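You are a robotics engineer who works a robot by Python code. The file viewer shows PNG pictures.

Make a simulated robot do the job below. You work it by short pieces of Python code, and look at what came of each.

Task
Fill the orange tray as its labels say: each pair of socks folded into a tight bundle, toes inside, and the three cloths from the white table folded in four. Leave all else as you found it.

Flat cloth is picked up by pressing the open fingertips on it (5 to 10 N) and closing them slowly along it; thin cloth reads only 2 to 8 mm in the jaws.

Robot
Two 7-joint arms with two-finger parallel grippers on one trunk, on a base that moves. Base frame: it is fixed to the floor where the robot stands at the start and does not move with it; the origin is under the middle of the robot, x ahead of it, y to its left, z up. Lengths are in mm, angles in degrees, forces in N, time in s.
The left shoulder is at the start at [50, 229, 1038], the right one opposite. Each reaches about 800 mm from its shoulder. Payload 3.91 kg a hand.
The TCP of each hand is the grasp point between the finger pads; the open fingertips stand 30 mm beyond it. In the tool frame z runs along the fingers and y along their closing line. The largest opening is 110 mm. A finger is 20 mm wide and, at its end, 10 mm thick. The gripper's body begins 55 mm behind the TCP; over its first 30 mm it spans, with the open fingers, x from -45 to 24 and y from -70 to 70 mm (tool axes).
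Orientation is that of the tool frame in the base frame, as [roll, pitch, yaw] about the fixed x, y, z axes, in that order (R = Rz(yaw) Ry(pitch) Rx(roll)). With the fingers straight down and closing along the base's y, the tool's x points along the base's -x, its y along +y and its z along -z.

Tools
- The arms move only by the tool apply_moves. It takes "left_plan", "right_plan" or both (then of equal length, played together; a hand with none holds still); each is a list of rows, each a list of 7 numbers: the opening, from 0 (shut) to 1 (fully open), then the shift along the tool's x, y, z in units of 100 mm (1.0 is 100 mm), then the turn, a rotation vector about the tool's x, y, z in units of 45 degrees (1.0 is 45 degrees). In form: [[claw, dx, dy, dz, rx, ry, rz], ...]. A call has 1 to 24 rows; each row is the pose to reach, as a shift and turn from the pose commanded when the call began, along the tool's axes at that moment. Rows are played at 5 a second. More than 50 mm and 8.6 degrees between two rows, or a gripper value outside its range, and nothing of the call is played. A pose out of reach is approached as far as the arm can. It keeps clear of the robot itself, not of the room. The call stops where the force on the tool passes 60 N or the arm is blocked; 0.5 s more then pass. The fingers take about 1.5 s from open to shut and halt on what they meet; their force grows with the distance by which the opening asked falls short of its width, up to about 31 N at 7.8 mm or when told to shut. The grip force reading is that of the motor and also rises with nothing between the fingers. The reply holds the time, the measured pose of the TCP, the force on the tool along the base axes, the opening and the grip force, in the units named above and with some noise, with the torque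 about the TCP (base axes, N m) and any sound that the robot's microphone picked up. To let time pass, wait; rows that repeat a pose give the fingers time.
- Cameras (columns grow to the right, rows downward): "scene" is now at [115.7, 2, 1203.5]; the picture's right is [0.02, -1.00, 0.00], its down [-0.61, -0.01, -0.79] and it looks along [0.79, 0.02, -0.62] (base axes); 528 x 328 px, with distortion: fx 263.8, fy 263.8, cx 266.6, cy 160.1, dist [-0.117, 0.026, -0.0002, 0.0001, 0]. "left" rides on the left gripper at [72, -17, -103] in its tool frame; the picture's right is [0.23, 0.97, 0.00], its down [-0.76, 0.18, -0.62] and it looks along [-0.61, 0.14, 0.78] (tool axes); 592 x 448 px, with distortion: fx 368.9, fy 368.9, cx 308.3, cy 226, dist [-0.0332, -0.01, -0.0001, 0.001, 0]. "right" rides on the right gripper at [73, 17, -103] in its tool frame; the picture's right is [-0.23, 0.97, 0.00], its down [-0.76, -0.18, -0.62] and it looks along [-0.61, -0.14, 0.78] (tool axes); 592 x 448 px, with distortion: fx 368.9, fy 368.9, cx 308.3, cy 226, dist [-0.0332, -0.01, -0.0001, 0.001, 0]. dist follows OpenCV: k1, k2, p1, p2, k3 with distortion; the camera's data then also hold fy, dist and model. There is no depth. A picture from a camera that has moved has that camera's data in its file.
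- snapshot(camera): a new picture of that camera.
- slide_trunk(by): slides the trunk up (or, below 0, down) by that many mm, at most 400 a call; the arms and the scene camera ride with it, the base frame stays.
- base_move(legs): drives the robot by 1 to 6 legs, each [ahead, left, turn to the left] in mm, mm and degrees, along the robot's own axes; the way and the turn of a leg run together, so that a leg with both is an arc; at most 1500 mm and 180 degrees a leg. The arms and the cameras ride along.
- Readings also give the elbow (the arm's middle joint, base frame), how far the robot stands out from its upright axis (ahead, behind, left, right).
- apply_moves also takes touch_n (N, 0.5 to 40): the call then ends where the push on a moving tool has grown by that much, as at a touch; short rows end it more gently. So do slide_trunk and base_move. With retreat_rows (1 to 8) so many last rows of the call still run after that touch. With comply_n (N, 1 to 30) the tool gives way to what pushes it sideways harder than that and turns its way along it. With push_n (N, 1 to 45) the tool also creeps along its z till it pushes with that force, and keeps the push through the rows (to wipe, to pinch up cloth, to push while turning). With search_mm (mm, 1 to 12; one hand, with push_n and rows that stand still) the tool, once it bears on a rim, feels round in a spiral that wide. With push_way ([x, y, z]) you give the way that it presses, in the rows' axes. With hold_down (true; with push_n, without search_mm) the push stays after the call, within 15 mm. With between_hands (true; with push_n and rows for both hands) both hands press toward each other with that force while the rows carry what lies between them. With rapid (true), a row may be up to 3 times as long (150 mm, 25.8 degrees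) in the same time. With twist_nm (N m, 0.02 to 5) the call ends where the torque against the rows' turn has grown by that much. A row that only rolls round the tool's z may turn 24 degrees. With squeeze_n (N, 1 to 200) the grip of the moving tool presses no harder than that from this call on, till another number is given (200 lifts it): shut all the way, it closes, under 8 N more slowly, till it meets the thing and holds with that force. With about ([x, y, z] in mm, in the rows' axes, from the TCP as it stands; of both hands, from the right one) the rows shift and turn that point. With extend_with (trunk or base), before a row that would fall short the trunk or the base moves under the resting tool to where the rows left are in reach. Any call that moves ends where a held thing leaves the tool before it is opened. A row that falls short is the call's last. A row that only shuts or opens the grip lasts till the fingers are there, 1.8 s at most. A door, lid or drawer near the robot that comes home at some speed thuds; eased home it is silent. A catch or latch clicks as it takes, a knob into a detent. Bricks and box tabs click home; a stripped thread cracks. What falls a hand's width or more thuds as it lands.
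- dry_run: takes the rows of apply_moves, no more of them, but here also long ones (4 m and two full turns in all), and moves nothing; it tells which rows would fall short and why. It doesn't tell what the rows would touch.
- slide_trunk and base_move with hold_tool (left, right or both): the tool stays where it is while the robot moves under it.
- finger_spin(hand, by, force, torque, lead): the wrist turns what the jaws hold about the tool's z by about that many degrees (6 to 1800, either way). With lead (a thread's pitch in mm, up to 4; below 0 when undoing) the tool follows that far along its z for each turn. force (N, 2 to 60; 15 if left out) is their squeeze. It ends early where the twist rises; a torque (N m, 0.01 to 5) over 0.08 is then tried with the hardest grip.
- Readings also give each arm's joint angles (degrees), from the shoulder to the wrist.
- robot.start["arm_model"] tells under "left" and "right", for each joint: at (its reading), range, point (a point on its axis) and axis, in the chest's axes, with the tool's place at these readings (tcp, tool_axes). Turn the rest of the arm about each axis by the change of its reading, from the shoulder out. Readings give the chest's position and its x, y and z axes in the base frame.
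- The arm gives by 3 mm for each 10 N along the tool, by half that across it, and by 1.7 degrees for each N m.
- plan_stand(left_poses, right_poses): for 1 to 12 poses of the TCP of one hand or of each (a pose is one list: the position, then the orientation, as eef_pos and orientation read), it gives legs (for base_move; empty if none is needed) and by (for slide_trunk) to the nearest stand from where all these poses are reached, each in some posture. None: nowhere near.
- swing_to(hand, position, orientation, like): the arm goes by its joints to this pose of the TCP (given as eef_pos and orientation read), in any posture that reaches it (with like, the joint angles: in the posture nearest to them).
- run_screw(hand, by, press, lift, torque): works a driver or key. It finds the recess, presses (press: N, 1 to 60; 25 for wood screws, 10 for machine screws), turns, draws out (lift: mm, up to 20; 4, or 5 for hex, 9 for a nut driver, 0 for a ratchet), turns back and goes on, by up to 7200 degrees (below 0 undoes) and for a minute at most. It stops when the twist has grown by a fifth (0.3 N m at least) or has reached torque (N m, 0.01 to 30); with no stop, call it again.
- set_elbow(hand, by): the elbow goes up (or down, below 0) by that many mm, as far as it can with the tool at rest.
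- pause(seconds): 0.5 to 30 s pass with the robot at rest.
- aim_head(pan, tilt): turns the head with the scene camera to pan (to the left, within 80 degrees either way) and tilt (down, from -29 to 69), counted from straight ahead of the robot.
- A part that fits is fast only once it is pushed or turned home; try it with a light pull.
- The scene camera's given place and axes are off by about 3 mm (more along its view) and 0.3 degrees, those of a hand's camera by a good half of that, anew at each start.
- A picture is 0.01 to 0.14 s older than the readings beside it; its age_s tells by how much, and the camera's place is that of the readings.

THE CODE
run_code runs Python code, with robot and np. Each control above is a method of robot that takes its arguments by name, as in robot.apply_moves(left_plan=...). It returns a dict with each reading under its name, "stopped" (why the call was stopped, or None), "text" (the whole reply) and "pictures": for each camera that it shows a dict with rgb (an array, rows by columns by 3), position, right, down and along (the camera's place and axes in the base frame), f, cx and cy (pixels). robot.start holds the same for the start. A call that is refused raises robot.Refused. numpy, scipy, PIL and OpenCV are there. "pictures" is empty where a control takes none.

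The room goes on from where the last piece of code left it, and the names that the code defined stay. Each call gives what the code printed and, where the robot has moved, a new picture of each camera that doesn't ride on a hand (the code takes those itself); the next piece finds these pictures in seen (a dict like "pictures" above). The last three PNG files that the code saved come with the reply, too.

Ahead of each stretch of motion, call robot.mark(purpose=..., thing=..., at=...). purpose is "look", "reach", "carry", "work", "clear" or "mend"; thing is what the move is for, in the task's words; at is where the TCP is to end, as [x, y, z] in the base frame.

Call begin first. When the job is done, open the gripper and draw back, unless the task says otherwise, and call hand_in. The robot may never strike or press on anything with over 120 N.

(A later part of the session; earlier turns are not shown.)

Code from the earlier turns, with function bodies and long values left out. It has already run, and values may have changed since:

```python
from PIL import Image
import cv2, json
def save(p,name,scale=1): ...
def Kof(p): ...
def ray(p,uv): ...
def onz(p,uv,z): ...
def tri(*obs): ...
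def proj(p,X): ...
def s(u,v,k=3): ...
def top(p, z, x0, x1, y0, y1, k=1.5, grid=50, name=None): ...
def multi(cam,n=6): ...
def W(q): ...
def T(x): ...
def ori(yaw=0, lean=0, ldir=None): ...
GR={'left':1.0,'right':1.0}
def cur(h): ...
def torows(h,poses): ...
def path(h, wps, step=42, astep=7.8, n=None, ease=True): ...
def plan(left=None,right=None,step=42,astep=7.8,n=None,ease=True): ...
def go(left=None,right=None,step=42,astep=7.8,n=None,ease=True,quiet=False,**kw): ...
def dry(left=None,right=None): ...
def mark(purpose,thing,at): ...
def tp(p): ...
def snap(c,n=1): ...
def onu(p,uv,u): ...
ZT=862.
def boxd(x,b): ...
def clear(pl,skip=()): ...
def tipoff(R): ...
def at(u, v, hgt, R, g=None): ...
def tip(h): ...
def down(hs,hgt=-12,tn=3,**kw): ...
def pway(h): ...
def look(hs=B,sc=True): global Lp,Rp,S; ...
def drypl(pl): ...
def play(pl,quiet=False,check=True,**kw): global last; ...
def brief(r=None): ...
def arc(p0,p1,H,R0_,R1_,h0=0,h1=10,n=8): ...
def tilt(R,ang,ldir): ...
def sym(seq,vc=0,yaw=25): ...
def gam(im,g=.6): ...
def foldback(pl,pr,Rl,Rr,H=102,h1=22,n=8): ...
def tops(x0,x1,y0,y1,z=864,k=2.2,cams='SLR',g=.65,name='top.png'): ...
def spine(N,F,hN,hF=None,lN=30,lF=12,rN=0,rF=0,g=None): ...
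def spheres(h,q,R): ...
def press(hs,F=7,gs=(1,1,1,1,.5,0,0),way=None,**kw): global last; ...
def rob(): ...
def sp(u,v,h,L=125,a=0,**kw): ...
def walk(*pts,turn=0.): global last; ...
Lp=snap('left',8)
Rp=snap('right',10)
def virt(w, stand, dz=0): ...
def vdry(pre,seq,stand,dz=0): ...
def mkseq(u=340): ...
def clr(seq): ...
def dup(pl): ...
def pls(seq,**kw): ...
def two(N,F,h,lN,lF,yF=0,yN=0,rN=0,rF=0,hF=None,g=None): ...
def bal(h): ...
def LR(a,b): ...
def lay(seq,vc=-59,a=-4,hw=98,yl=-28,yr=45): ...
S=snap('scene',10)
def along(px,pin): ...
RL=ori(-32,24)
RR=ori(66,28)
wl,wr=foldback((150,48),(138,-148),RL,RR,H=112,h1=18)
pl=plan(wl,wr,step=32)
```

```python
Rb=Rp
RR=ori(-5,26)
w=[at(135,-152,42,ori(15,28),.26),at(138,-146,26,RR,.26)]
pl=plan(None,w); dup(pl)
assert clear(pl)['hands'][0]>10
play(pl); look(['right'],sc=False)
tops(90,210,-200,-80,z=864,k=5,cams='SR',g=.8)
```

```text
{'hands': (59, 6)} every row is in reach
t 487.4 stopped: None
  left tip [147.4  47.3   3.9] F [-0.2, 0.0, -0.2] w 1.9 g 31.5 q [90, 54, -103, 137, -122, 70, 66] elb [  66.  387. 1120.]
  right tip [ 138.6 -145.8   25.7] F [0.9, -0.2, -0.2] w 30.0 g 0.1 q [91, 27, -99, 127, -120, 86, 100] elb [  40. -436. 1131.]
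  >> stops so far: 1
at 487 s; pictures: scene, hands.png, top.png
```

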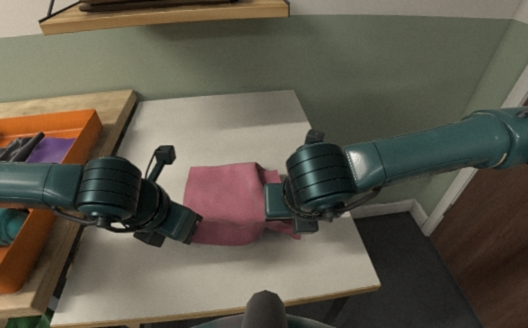

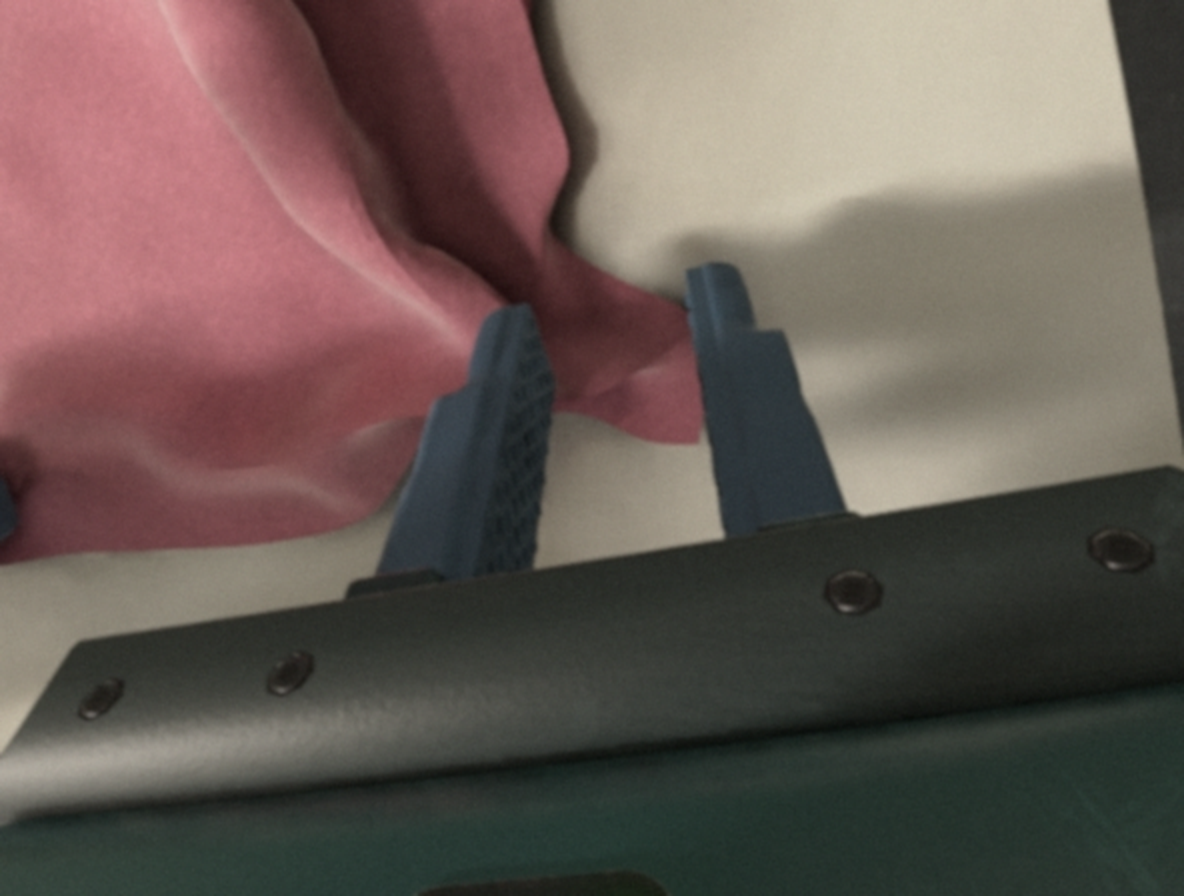

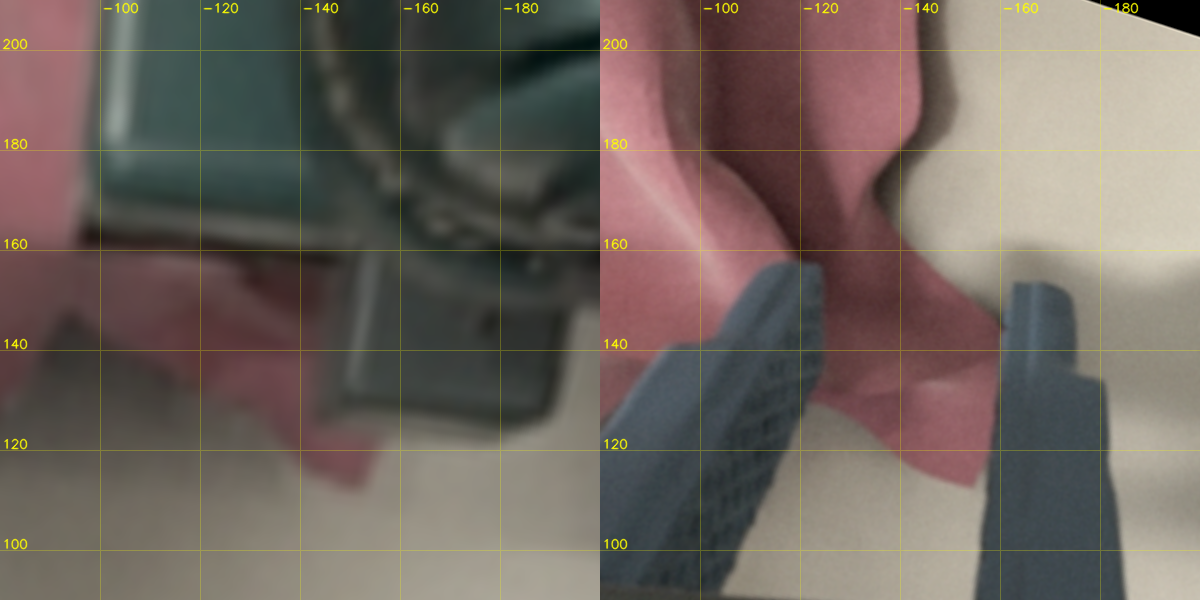

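```python
Rs=tilt(RR,-2,-90) if 0 else tilt(RR,2.0,90)   # outer (right) finger a little lower
mark('mend','pink cloth',at(105,-156,0,Rs)[0])
go(None,[at(124,-133,14,Rs),at(121,-131,6,Rs),at(121,-131,-10,Rs)],step=5,ease=False,touch_n=3,quiet=True)
d=cur('right')[1].inv().apply([-16,-26,0])/100; g=GR['right']
last=robot.apply_moves(right_plan=[[g,0,0,0,0,0,0]]+[[g,*(d*f).tolist(),0,0,0] for f in (.2,.45,.7,.9,1)],push_n=4,push_way=pway('right')); brief()
t=tip('right')
go(None,[at(t[0],t[1],10,Rs),at(t[0]+12,t[1]-4,28,ori(8,26))],step=12,quiet=True)
look(['right'],sc=False)
tops(70,190,-220,-100,z=864,k=5,cams='SR',g=.8)
```

```text
t 491.6 stopped: None
  left tip [147.2  47.7   3.8] F [0.0, 0.0, -0.1] w 1.9 g 31.1 q [90, 54, -103, 137, -122, 70, 66] elb [  66.  387. 1120.]
  right tip [ 105.2 -156.9   -0.5] F [1.0, 1.4, 5.6] w 28.5 g 0.0 q [87, 30, -102, 134, -127, 86, 105] elb [  30. -452. 1109.]
  >> stops so far: 1
at 493 s; pictures: scene, hands.png, top.png
```

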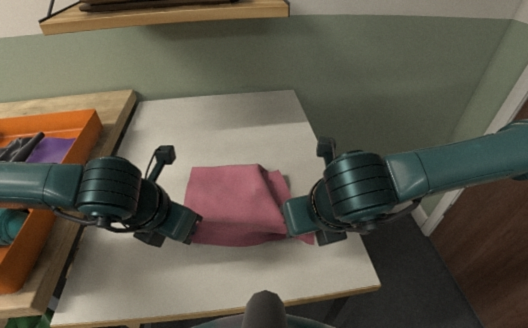

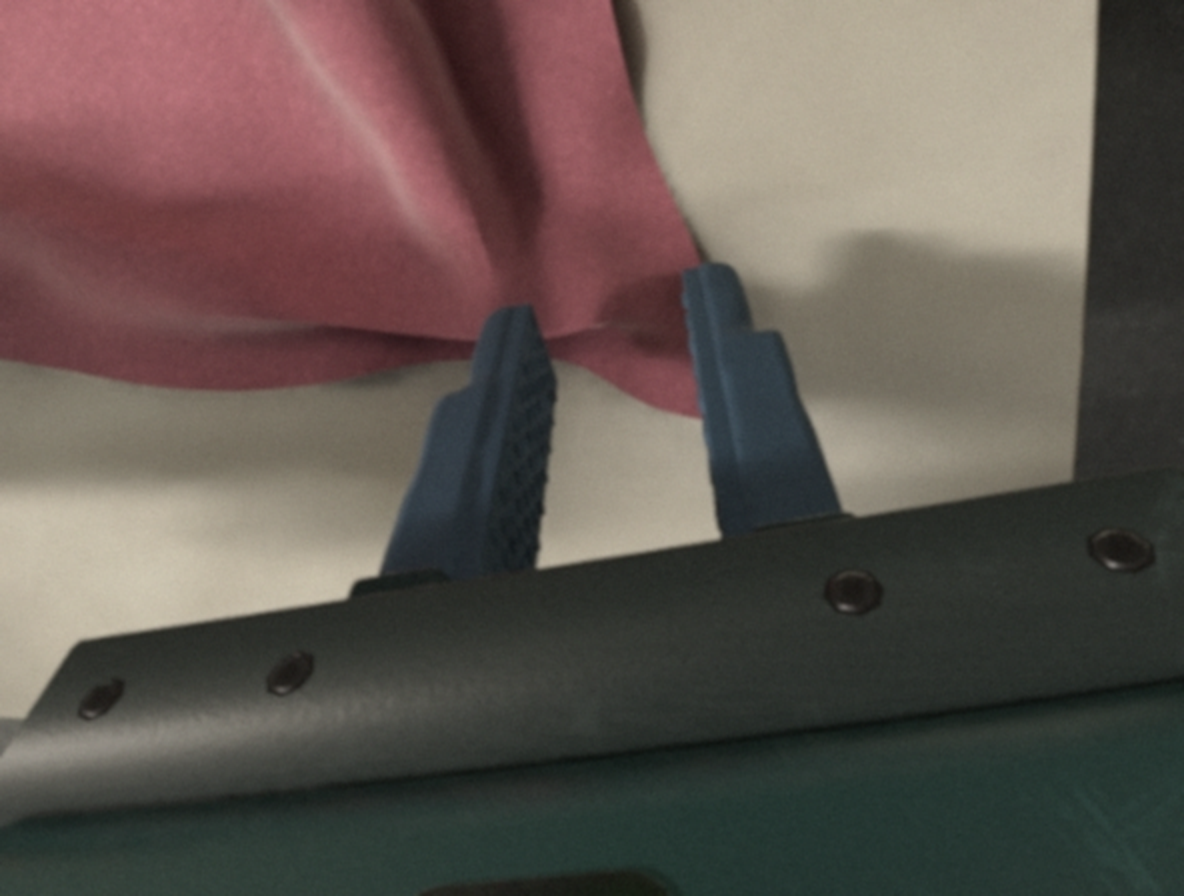

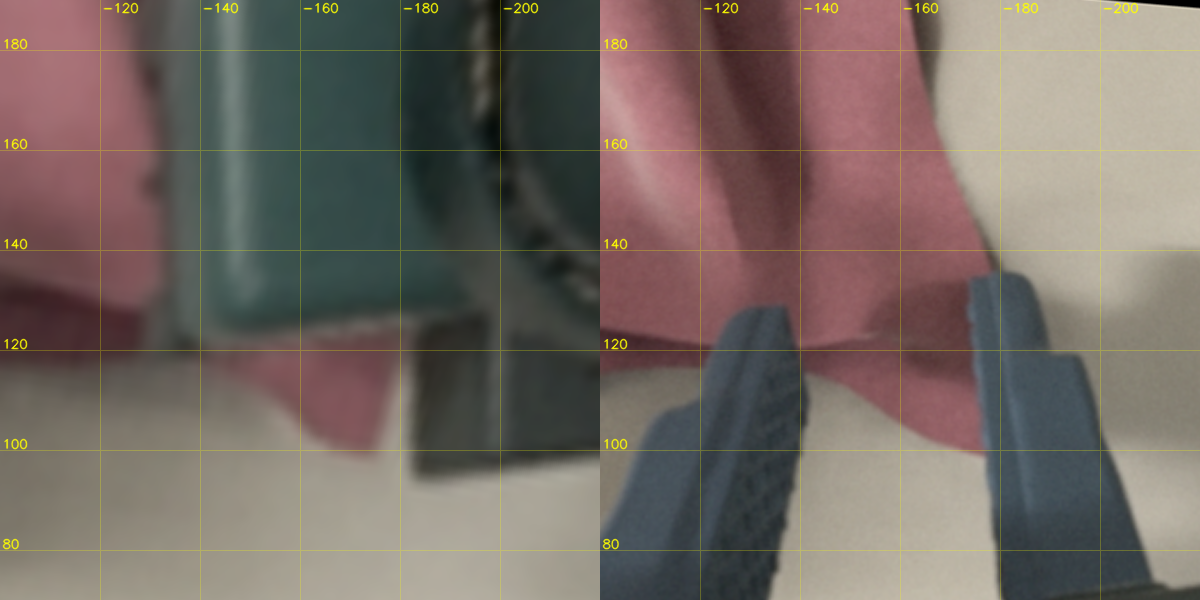

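```python
RR=tilt(ori(14,28),-.7,90)
mark('mend','pink cloth',at(125,-159,0,RR)[0])
go(None,[at(125,-159,12,RR),at(125,-159,-10,RR)],step=5,ease=False,touch_n=3,quiet=True)
press(['right'],8,gs=[1,1,1,.5,0,0,0,0])
look(['right'],sc=False)
```

```text
t 497.9 stopped: None
  left tip [146.9  47.3   3.9] F [0.0, -0.9, -0.4] w 1.9 g 31.0 q [90, 54, -103, 137, -122, 70, 65] elb [  66.  387. 1120.]
  right tip [ 125.  -157.4   -1.1] F [0.5, 0.3, 8.4] w 8.7 g 30.4 q [89, 35, -104, 132, -129, 75, 83] elb [  14. -474. 1115.]
  >> stops so far: 1
at 498 s; pictures: scene, hands.png
```

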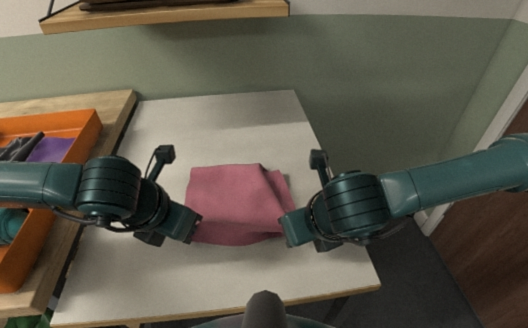

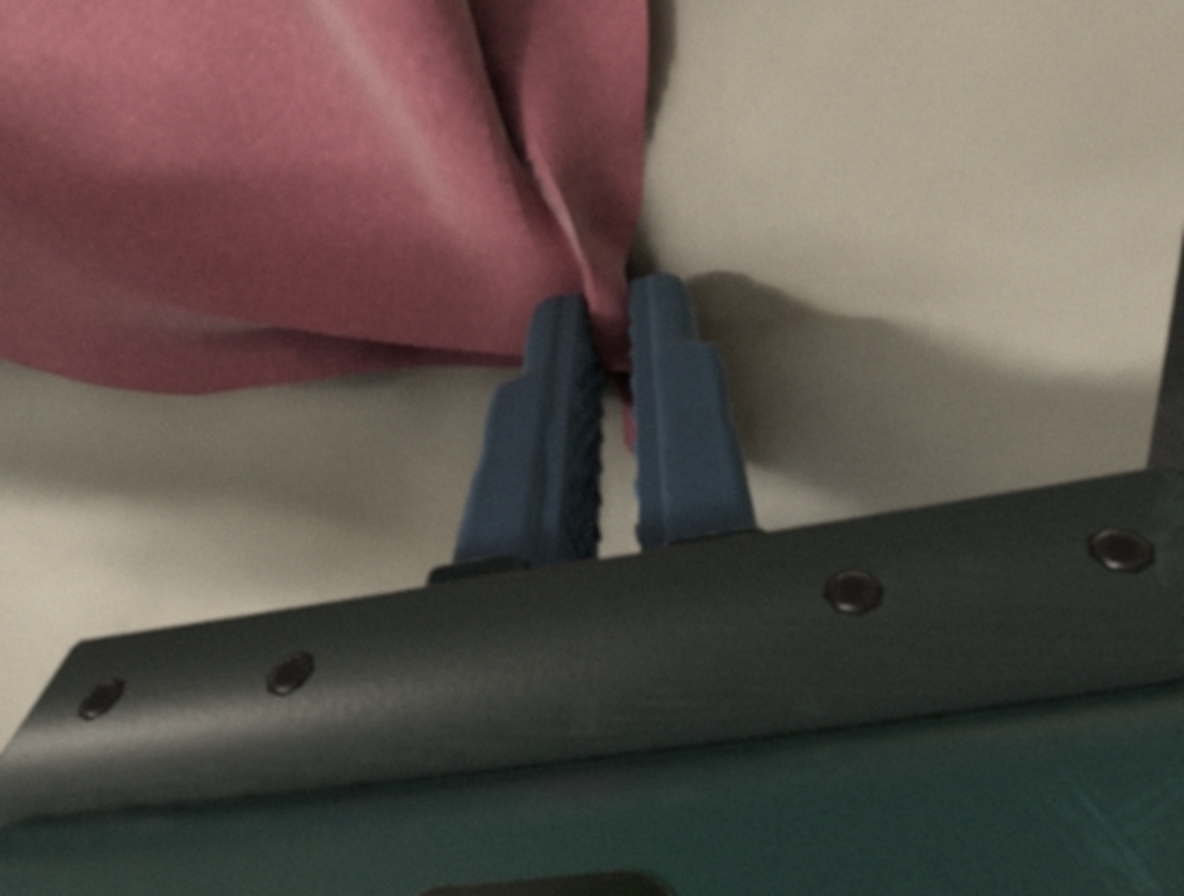

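```python
wl=[at(150,46,30,ori(-32,24)),at(175,44,170,ori(-30,26)),at(158,44,298,ori(-28,28))]
wr=[at(129,-155,28,ori(14,28)),at(156,-156,170,ori(18,28)),at(142,-156,298,ori(20,28))]
pl=plan(wl,wr,step=30); dup(pl)
mark('mend','pink cloth',(wl[-1][0]+wr[-1][0])/2)
play(pl); look()
```

```text
{} every row is in reach
t 500.9 stopped: None
  left tip [157.7  43.6 298. ] F [0.1, -0.1, -0.8] w 1.9 g 30.7 q [123, 48, -78, 119, -75, 94, 55] elb [  48.  368. 1248.]
  right tip [ 144.  -155.6  294.7] F [0.9, -0.2, -0.3] w 8.4 g 29.4 q [119, 34, -76, 112, -79, 91, 55] elb [ -17. -462. 1260.]
  >> stops so far: 1
at 502 s; pictures: scene, hands.png, scene.png
```

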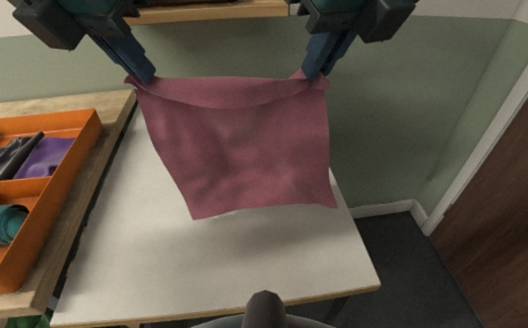

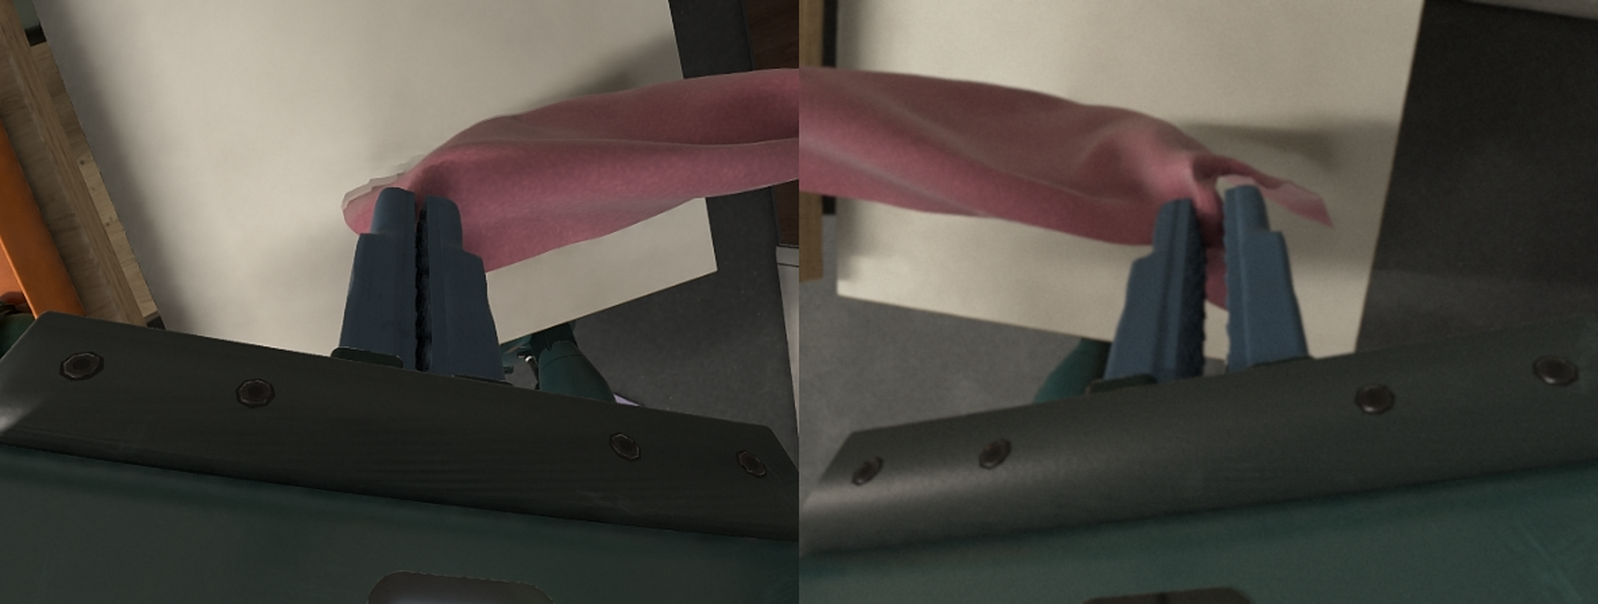

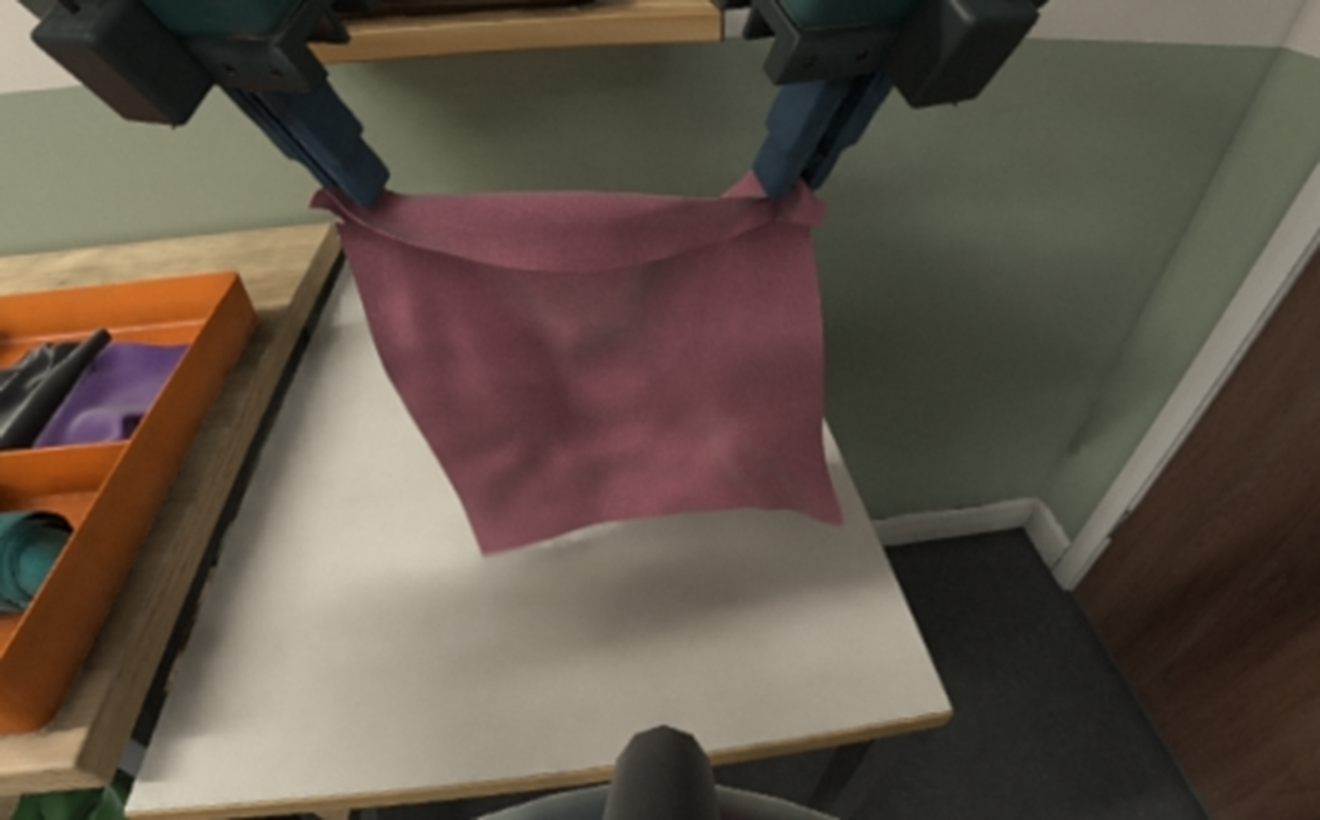

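```python
wl=[];wr=[]
for (u_,h,ln),vc,a_,dh in zip([(168,286,29),(203,260,32),(243,228,36),(292,180,41),(345,122,45),(398,70,45)],(-42,-34,-32,-32,-32,-32),(-4,-5,-6,-7,-7,-7),(8,12,12,8,4,0)):
    d=np.array([np.cos(np.radians(a_)),np.sin(np.radians(a_))]); n=np.array([-d[1],d[0]]); c=np.array([u_,vc])
    wl.append(at(*(c+n*100.5),h,ori(-30,ln))); wr.append(at(*(c-n*100.5),h-dh,ori(18,ln)))
pl=plan(wl,wr,step=24); dup(pl)
assert clear(pl)['l:shelf'][0]>12 and clear(pl).get('r:shelf',(99,))[0]>12
mark('work','pink cloth',(wl[-1][0]+wr[-1][0])/2)
play(pl); look()
top(S,863,100,480,-240,140,k=2.4,grid=20,name='top.png');
```

```text
{'l:shelf': (30, 12), 'r:shelf': (53, 13)} every row is in reach
t 508.0 stopped: None
  left tip [411.8  68.8  71.3] F [0.2, -0.1, -0.7] w 1.9 g 31.5 q [89, 49, -94, 94, -114, 45, 33] elb [  82.  366. 1118.]
  right tip [ 385.5 -131.1   69.2] F [1.4, 0.0, -0.1] w 8.4 g 29.0 q [90, 21, -95, 84, -122, 51, 50] elb [  54. -410. 1121.]
  >> stops so far: 1
at 508 s; pictures: scene, hands.png, scene.png, top.png
```

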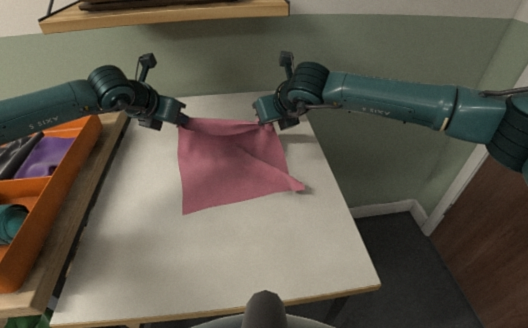

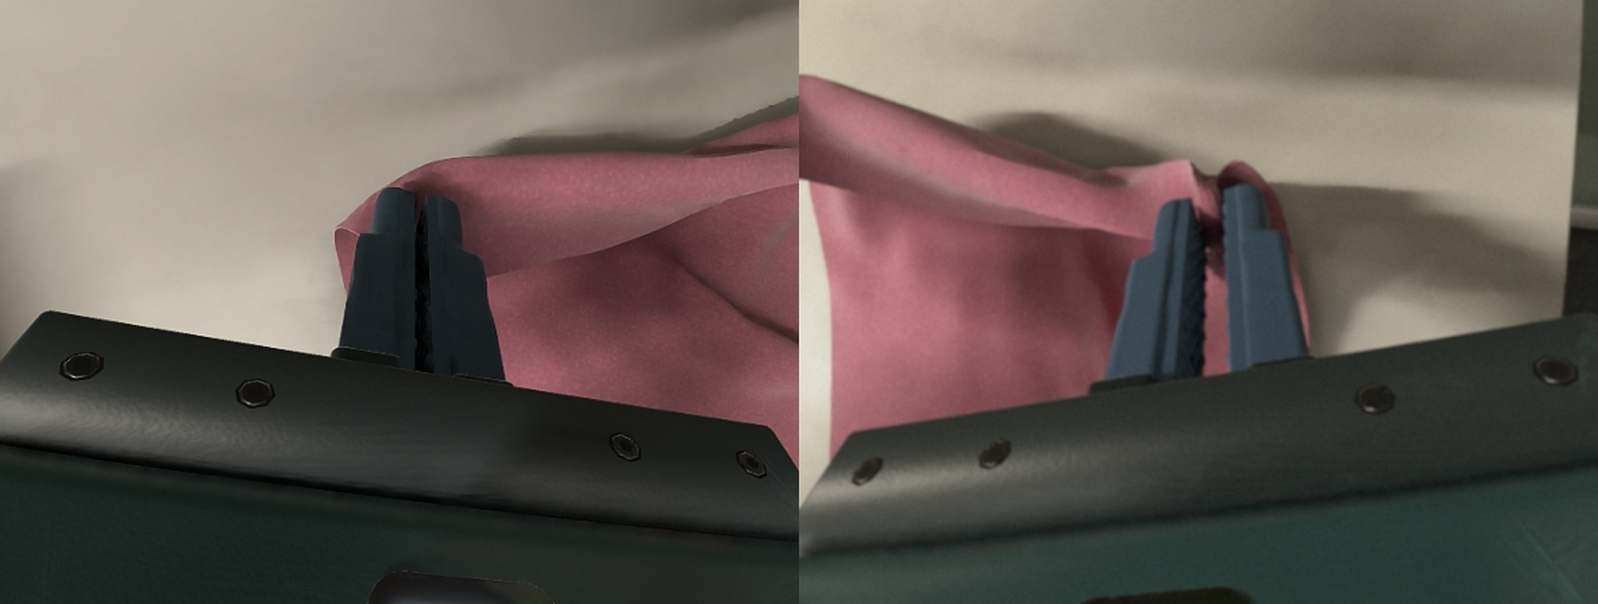

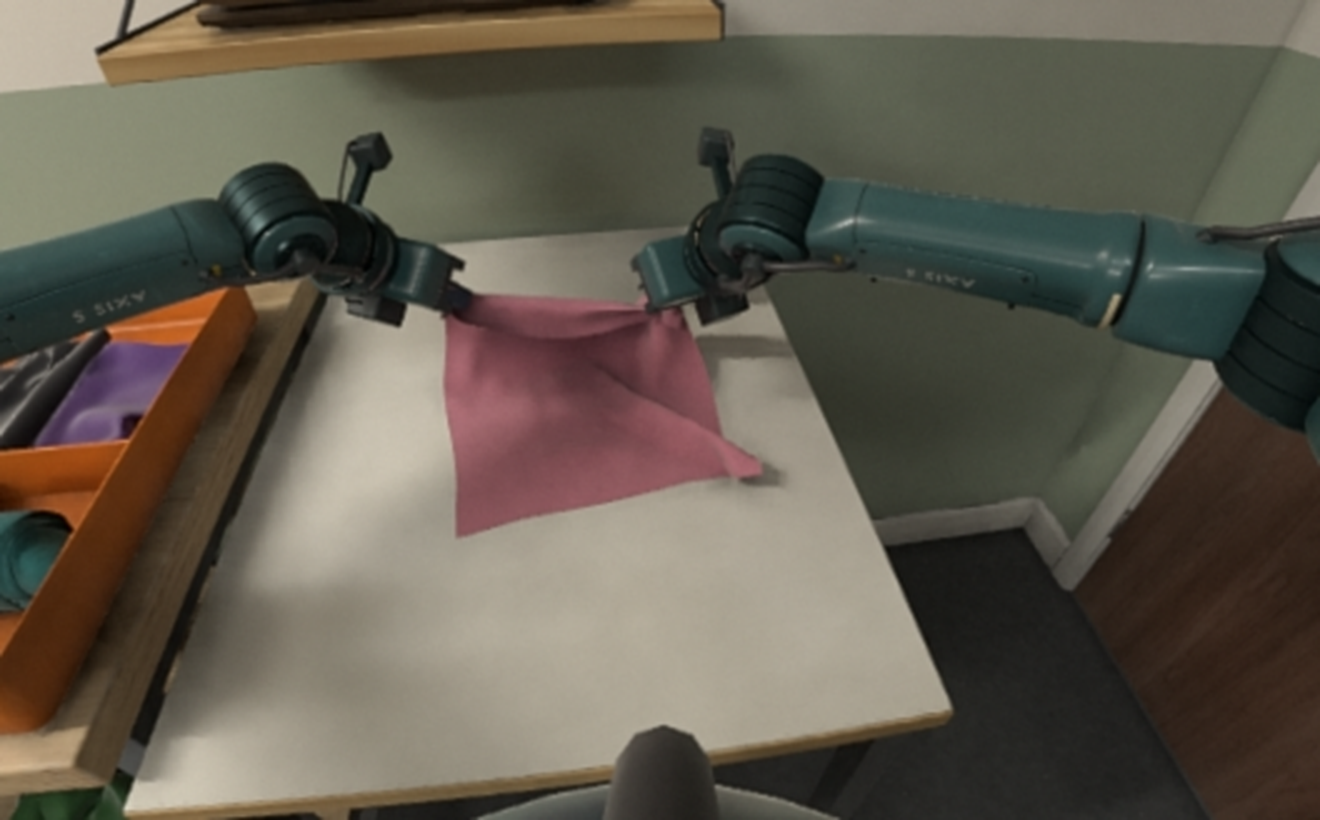

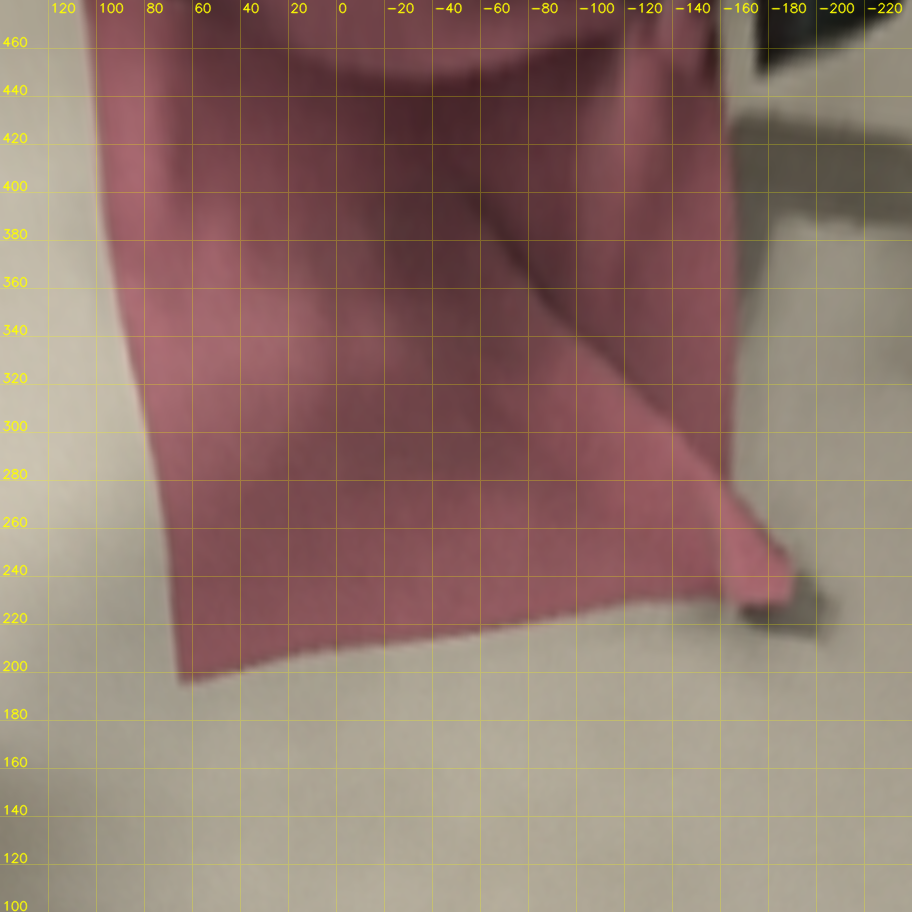

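```python
wl=[at(402,64,66,ori(-22,45))]; wr=[at(428,-136,60,ori(28,45))]
pl=plan(wl,wr,step=12); dup(pl)
play(pl); look()
top(S,863,100,480,-240,140,k=2.4,grid=20,name='top.png');
```

```text
{'l:shelf': (56, 0), 'r:shelf': (61, 1)} every row is in reach
t 509.7 stopped: None
  left tip [401.8  63.6  65.9] F [0.2, -0.1, -0.6] w 1.9 g 30.9 q [87, 48, -93, 98, -124, 50, 48] elb [  85.  362. 1115.]
  right tip [ 427.6 -135.4   60.5] F [1.3, -0.2, -0.1] w 8.4 g 28.7 q [87, 18, -94, 68, -106, 42, 22] elb [  62. -393. 1112.]
  >> stops so far: 1
at 510 s; pictures: scene, hands.png, scene.png, top.png
```

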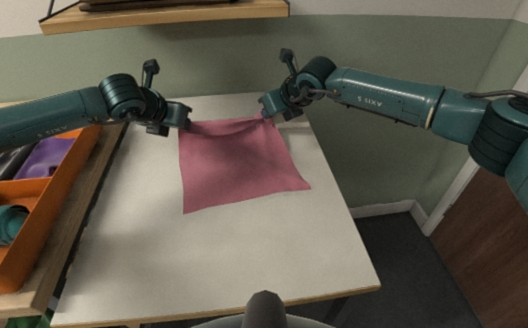

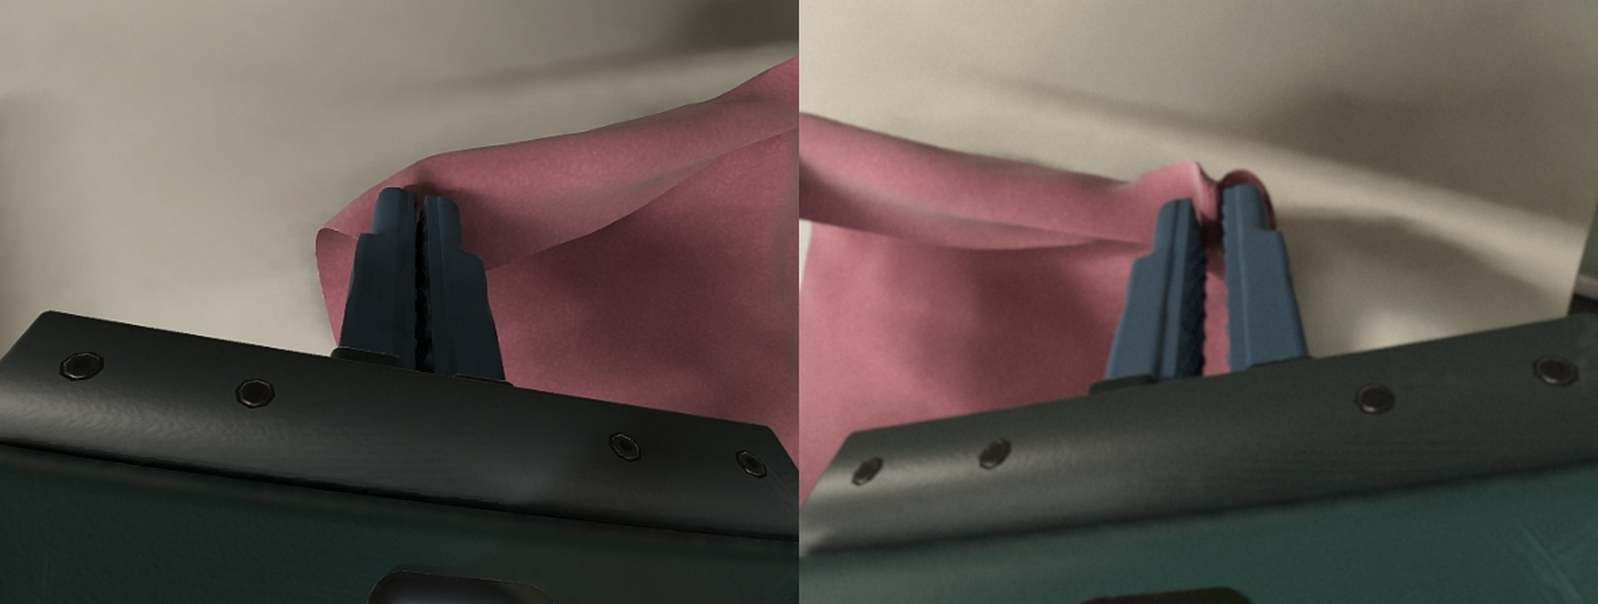

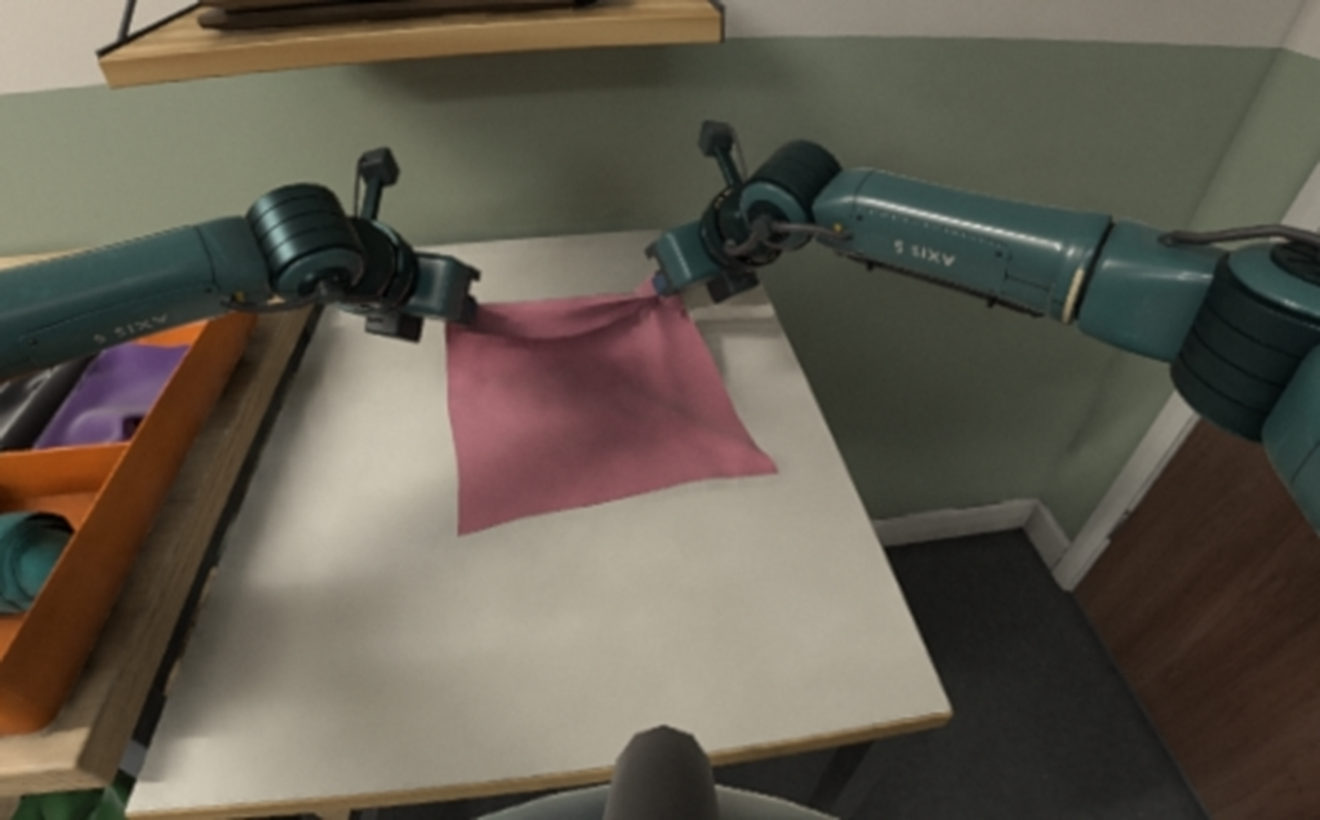

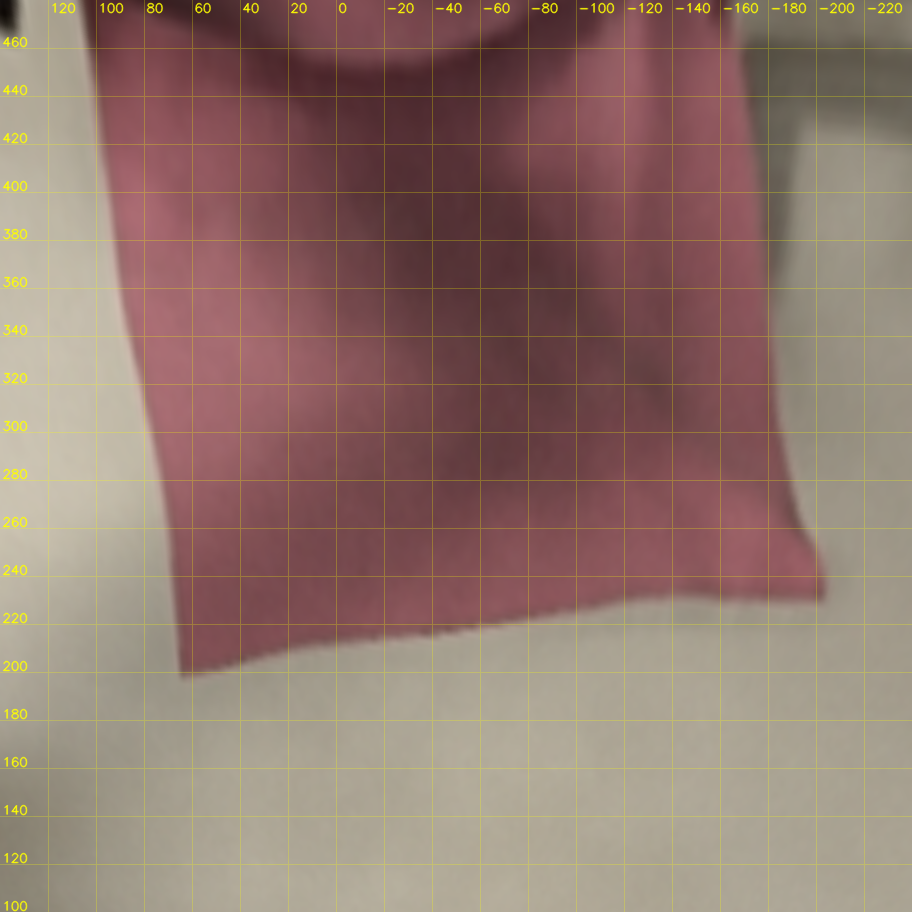

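```python
RL=ori(-25,34); RR=ori(25,32)
wl,wr=foldback((241,35.5),(265,-165),RL,RR,H=92,h1=16)
pl=plan(wl,wr,step=28); dup(pl)
mark('work','pink cloth',(wl[-1][0]+wr[-1][0])/2)
play(pl); look(sc=False)
ims=[]
for p in (S,Lp,Rp):
    q=dict(p);q['rgb']=gam(p['rgb'],.8); ims.append(top(q,866,170,310,-230,100,k=3,grid=20))
Image.fromarray(np.vstack(ims)).save('top.png')
```

```text
{'l:shelf': (49, 1), 'r:shelf': (39, 2)} every row is in reach
t 512.0 stopped: None
  left tip [241.2  35.2  16.6] F [0.1, 0.0, -0.5] w 1.9 g 31.0 q [86, 51, -98, 124, -129, 66, 66] elb [  74.  376. 1107.]
  right tip [ 265.1 -165.8   16. ] F [1.0, 0.0, -0.3] w 8.4 g 29.2 q [90, 34, -100, 105, -116, 56, 48] elb [  19. -468. 1123.]
  >> stops so far: 1
at 512 s; pictures: scene, hands.png, top.png
```

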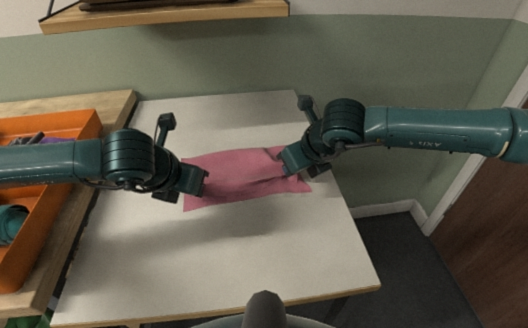

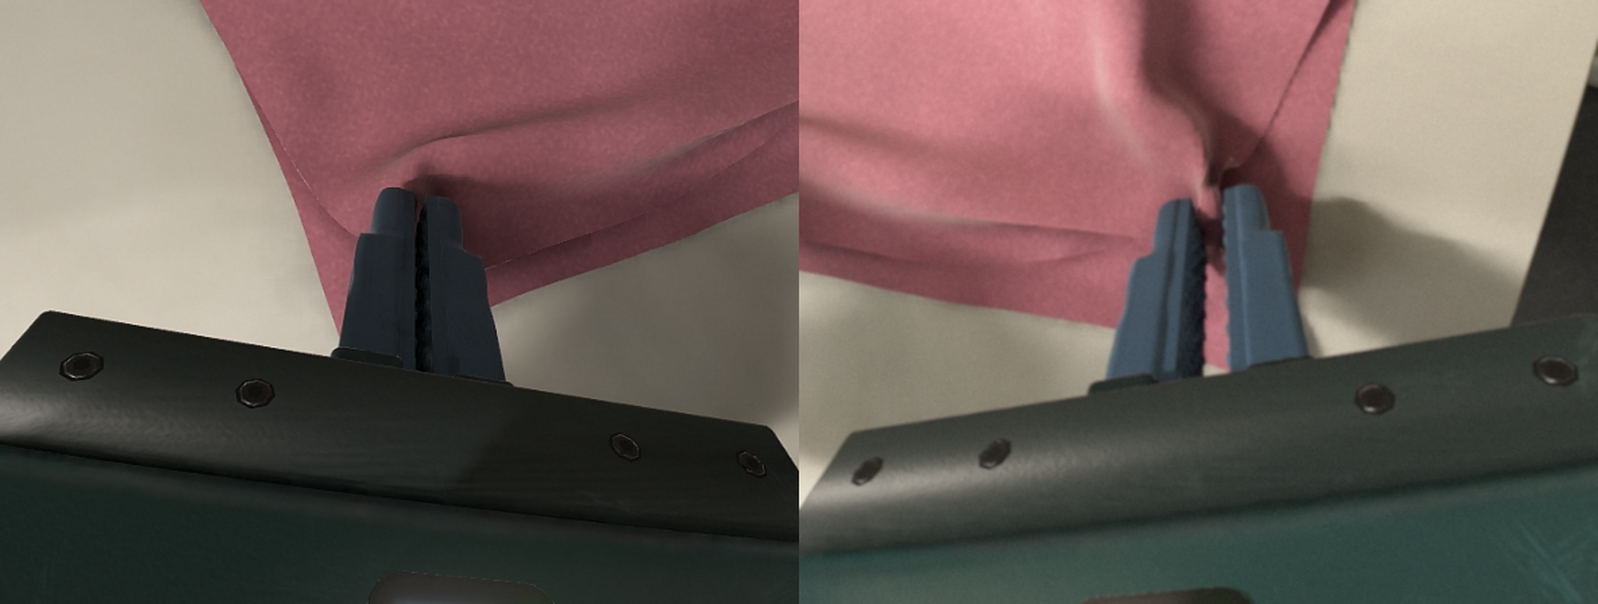

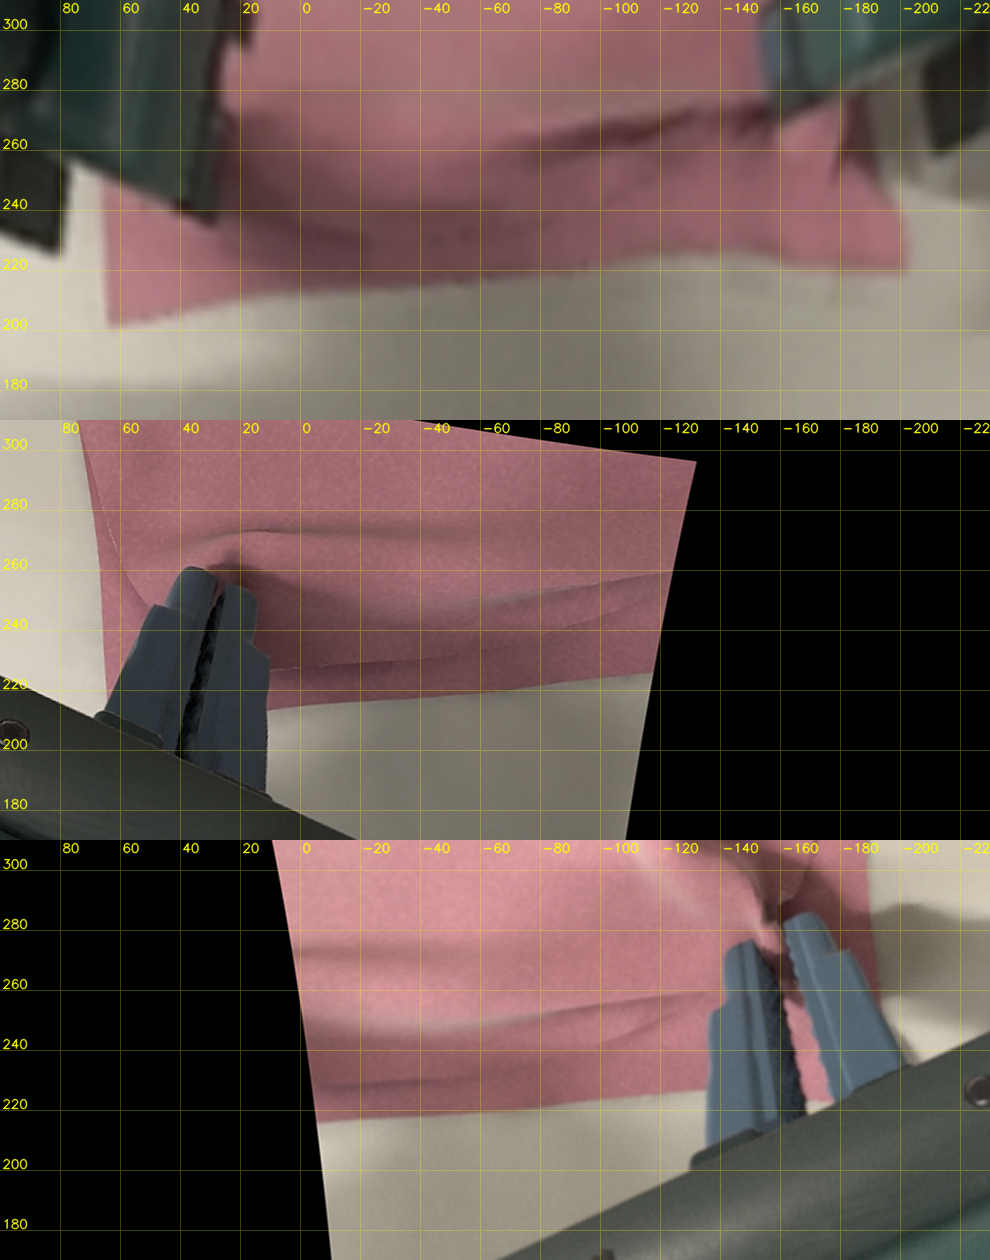

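```python
wl=[at(242,35.5,4,RL)]; wr=[at(258,-168,4,RR)]
go(wl,wr,n=2,quiet=True)
mark('clear','pink cloth',(wl[-1][0]+wr[-1][0])/2+[0,0,60])
go([at(242,38,4,RL,.27)],[at(257,-172,4,RR,.3)],n=3,quiet=True)
go([at(242,40,30,RL),at(255,45,70,RL)],[at(255,-174,30,RR),at(240,-180,72,ori(40,30))],step=25)
look(sc=False)
tops(170,410,-230,110,z=864,k=2.0,cams='SLR',g=.8)
```

```text
t 515.9 stopped: None
  left tip [255.5  44.5  69.5] F [0.0, 0.1, -0.6] w 30.0 g 0.1 q [93, 53, -94, 124, -119, 68, 59] elb [  69.  383. 1132.]
  right tip [ 239.9 -180.2   71.3] F [0.7, -0.2, -0.3] w 33.1 g 0.0 q [97, 41, -98, 109, -98, 57, 24] elb [  -7. -495. 1151.]
  >> stops so far: 1
at 516 s; pictures: scene, hands.png, top.png
```

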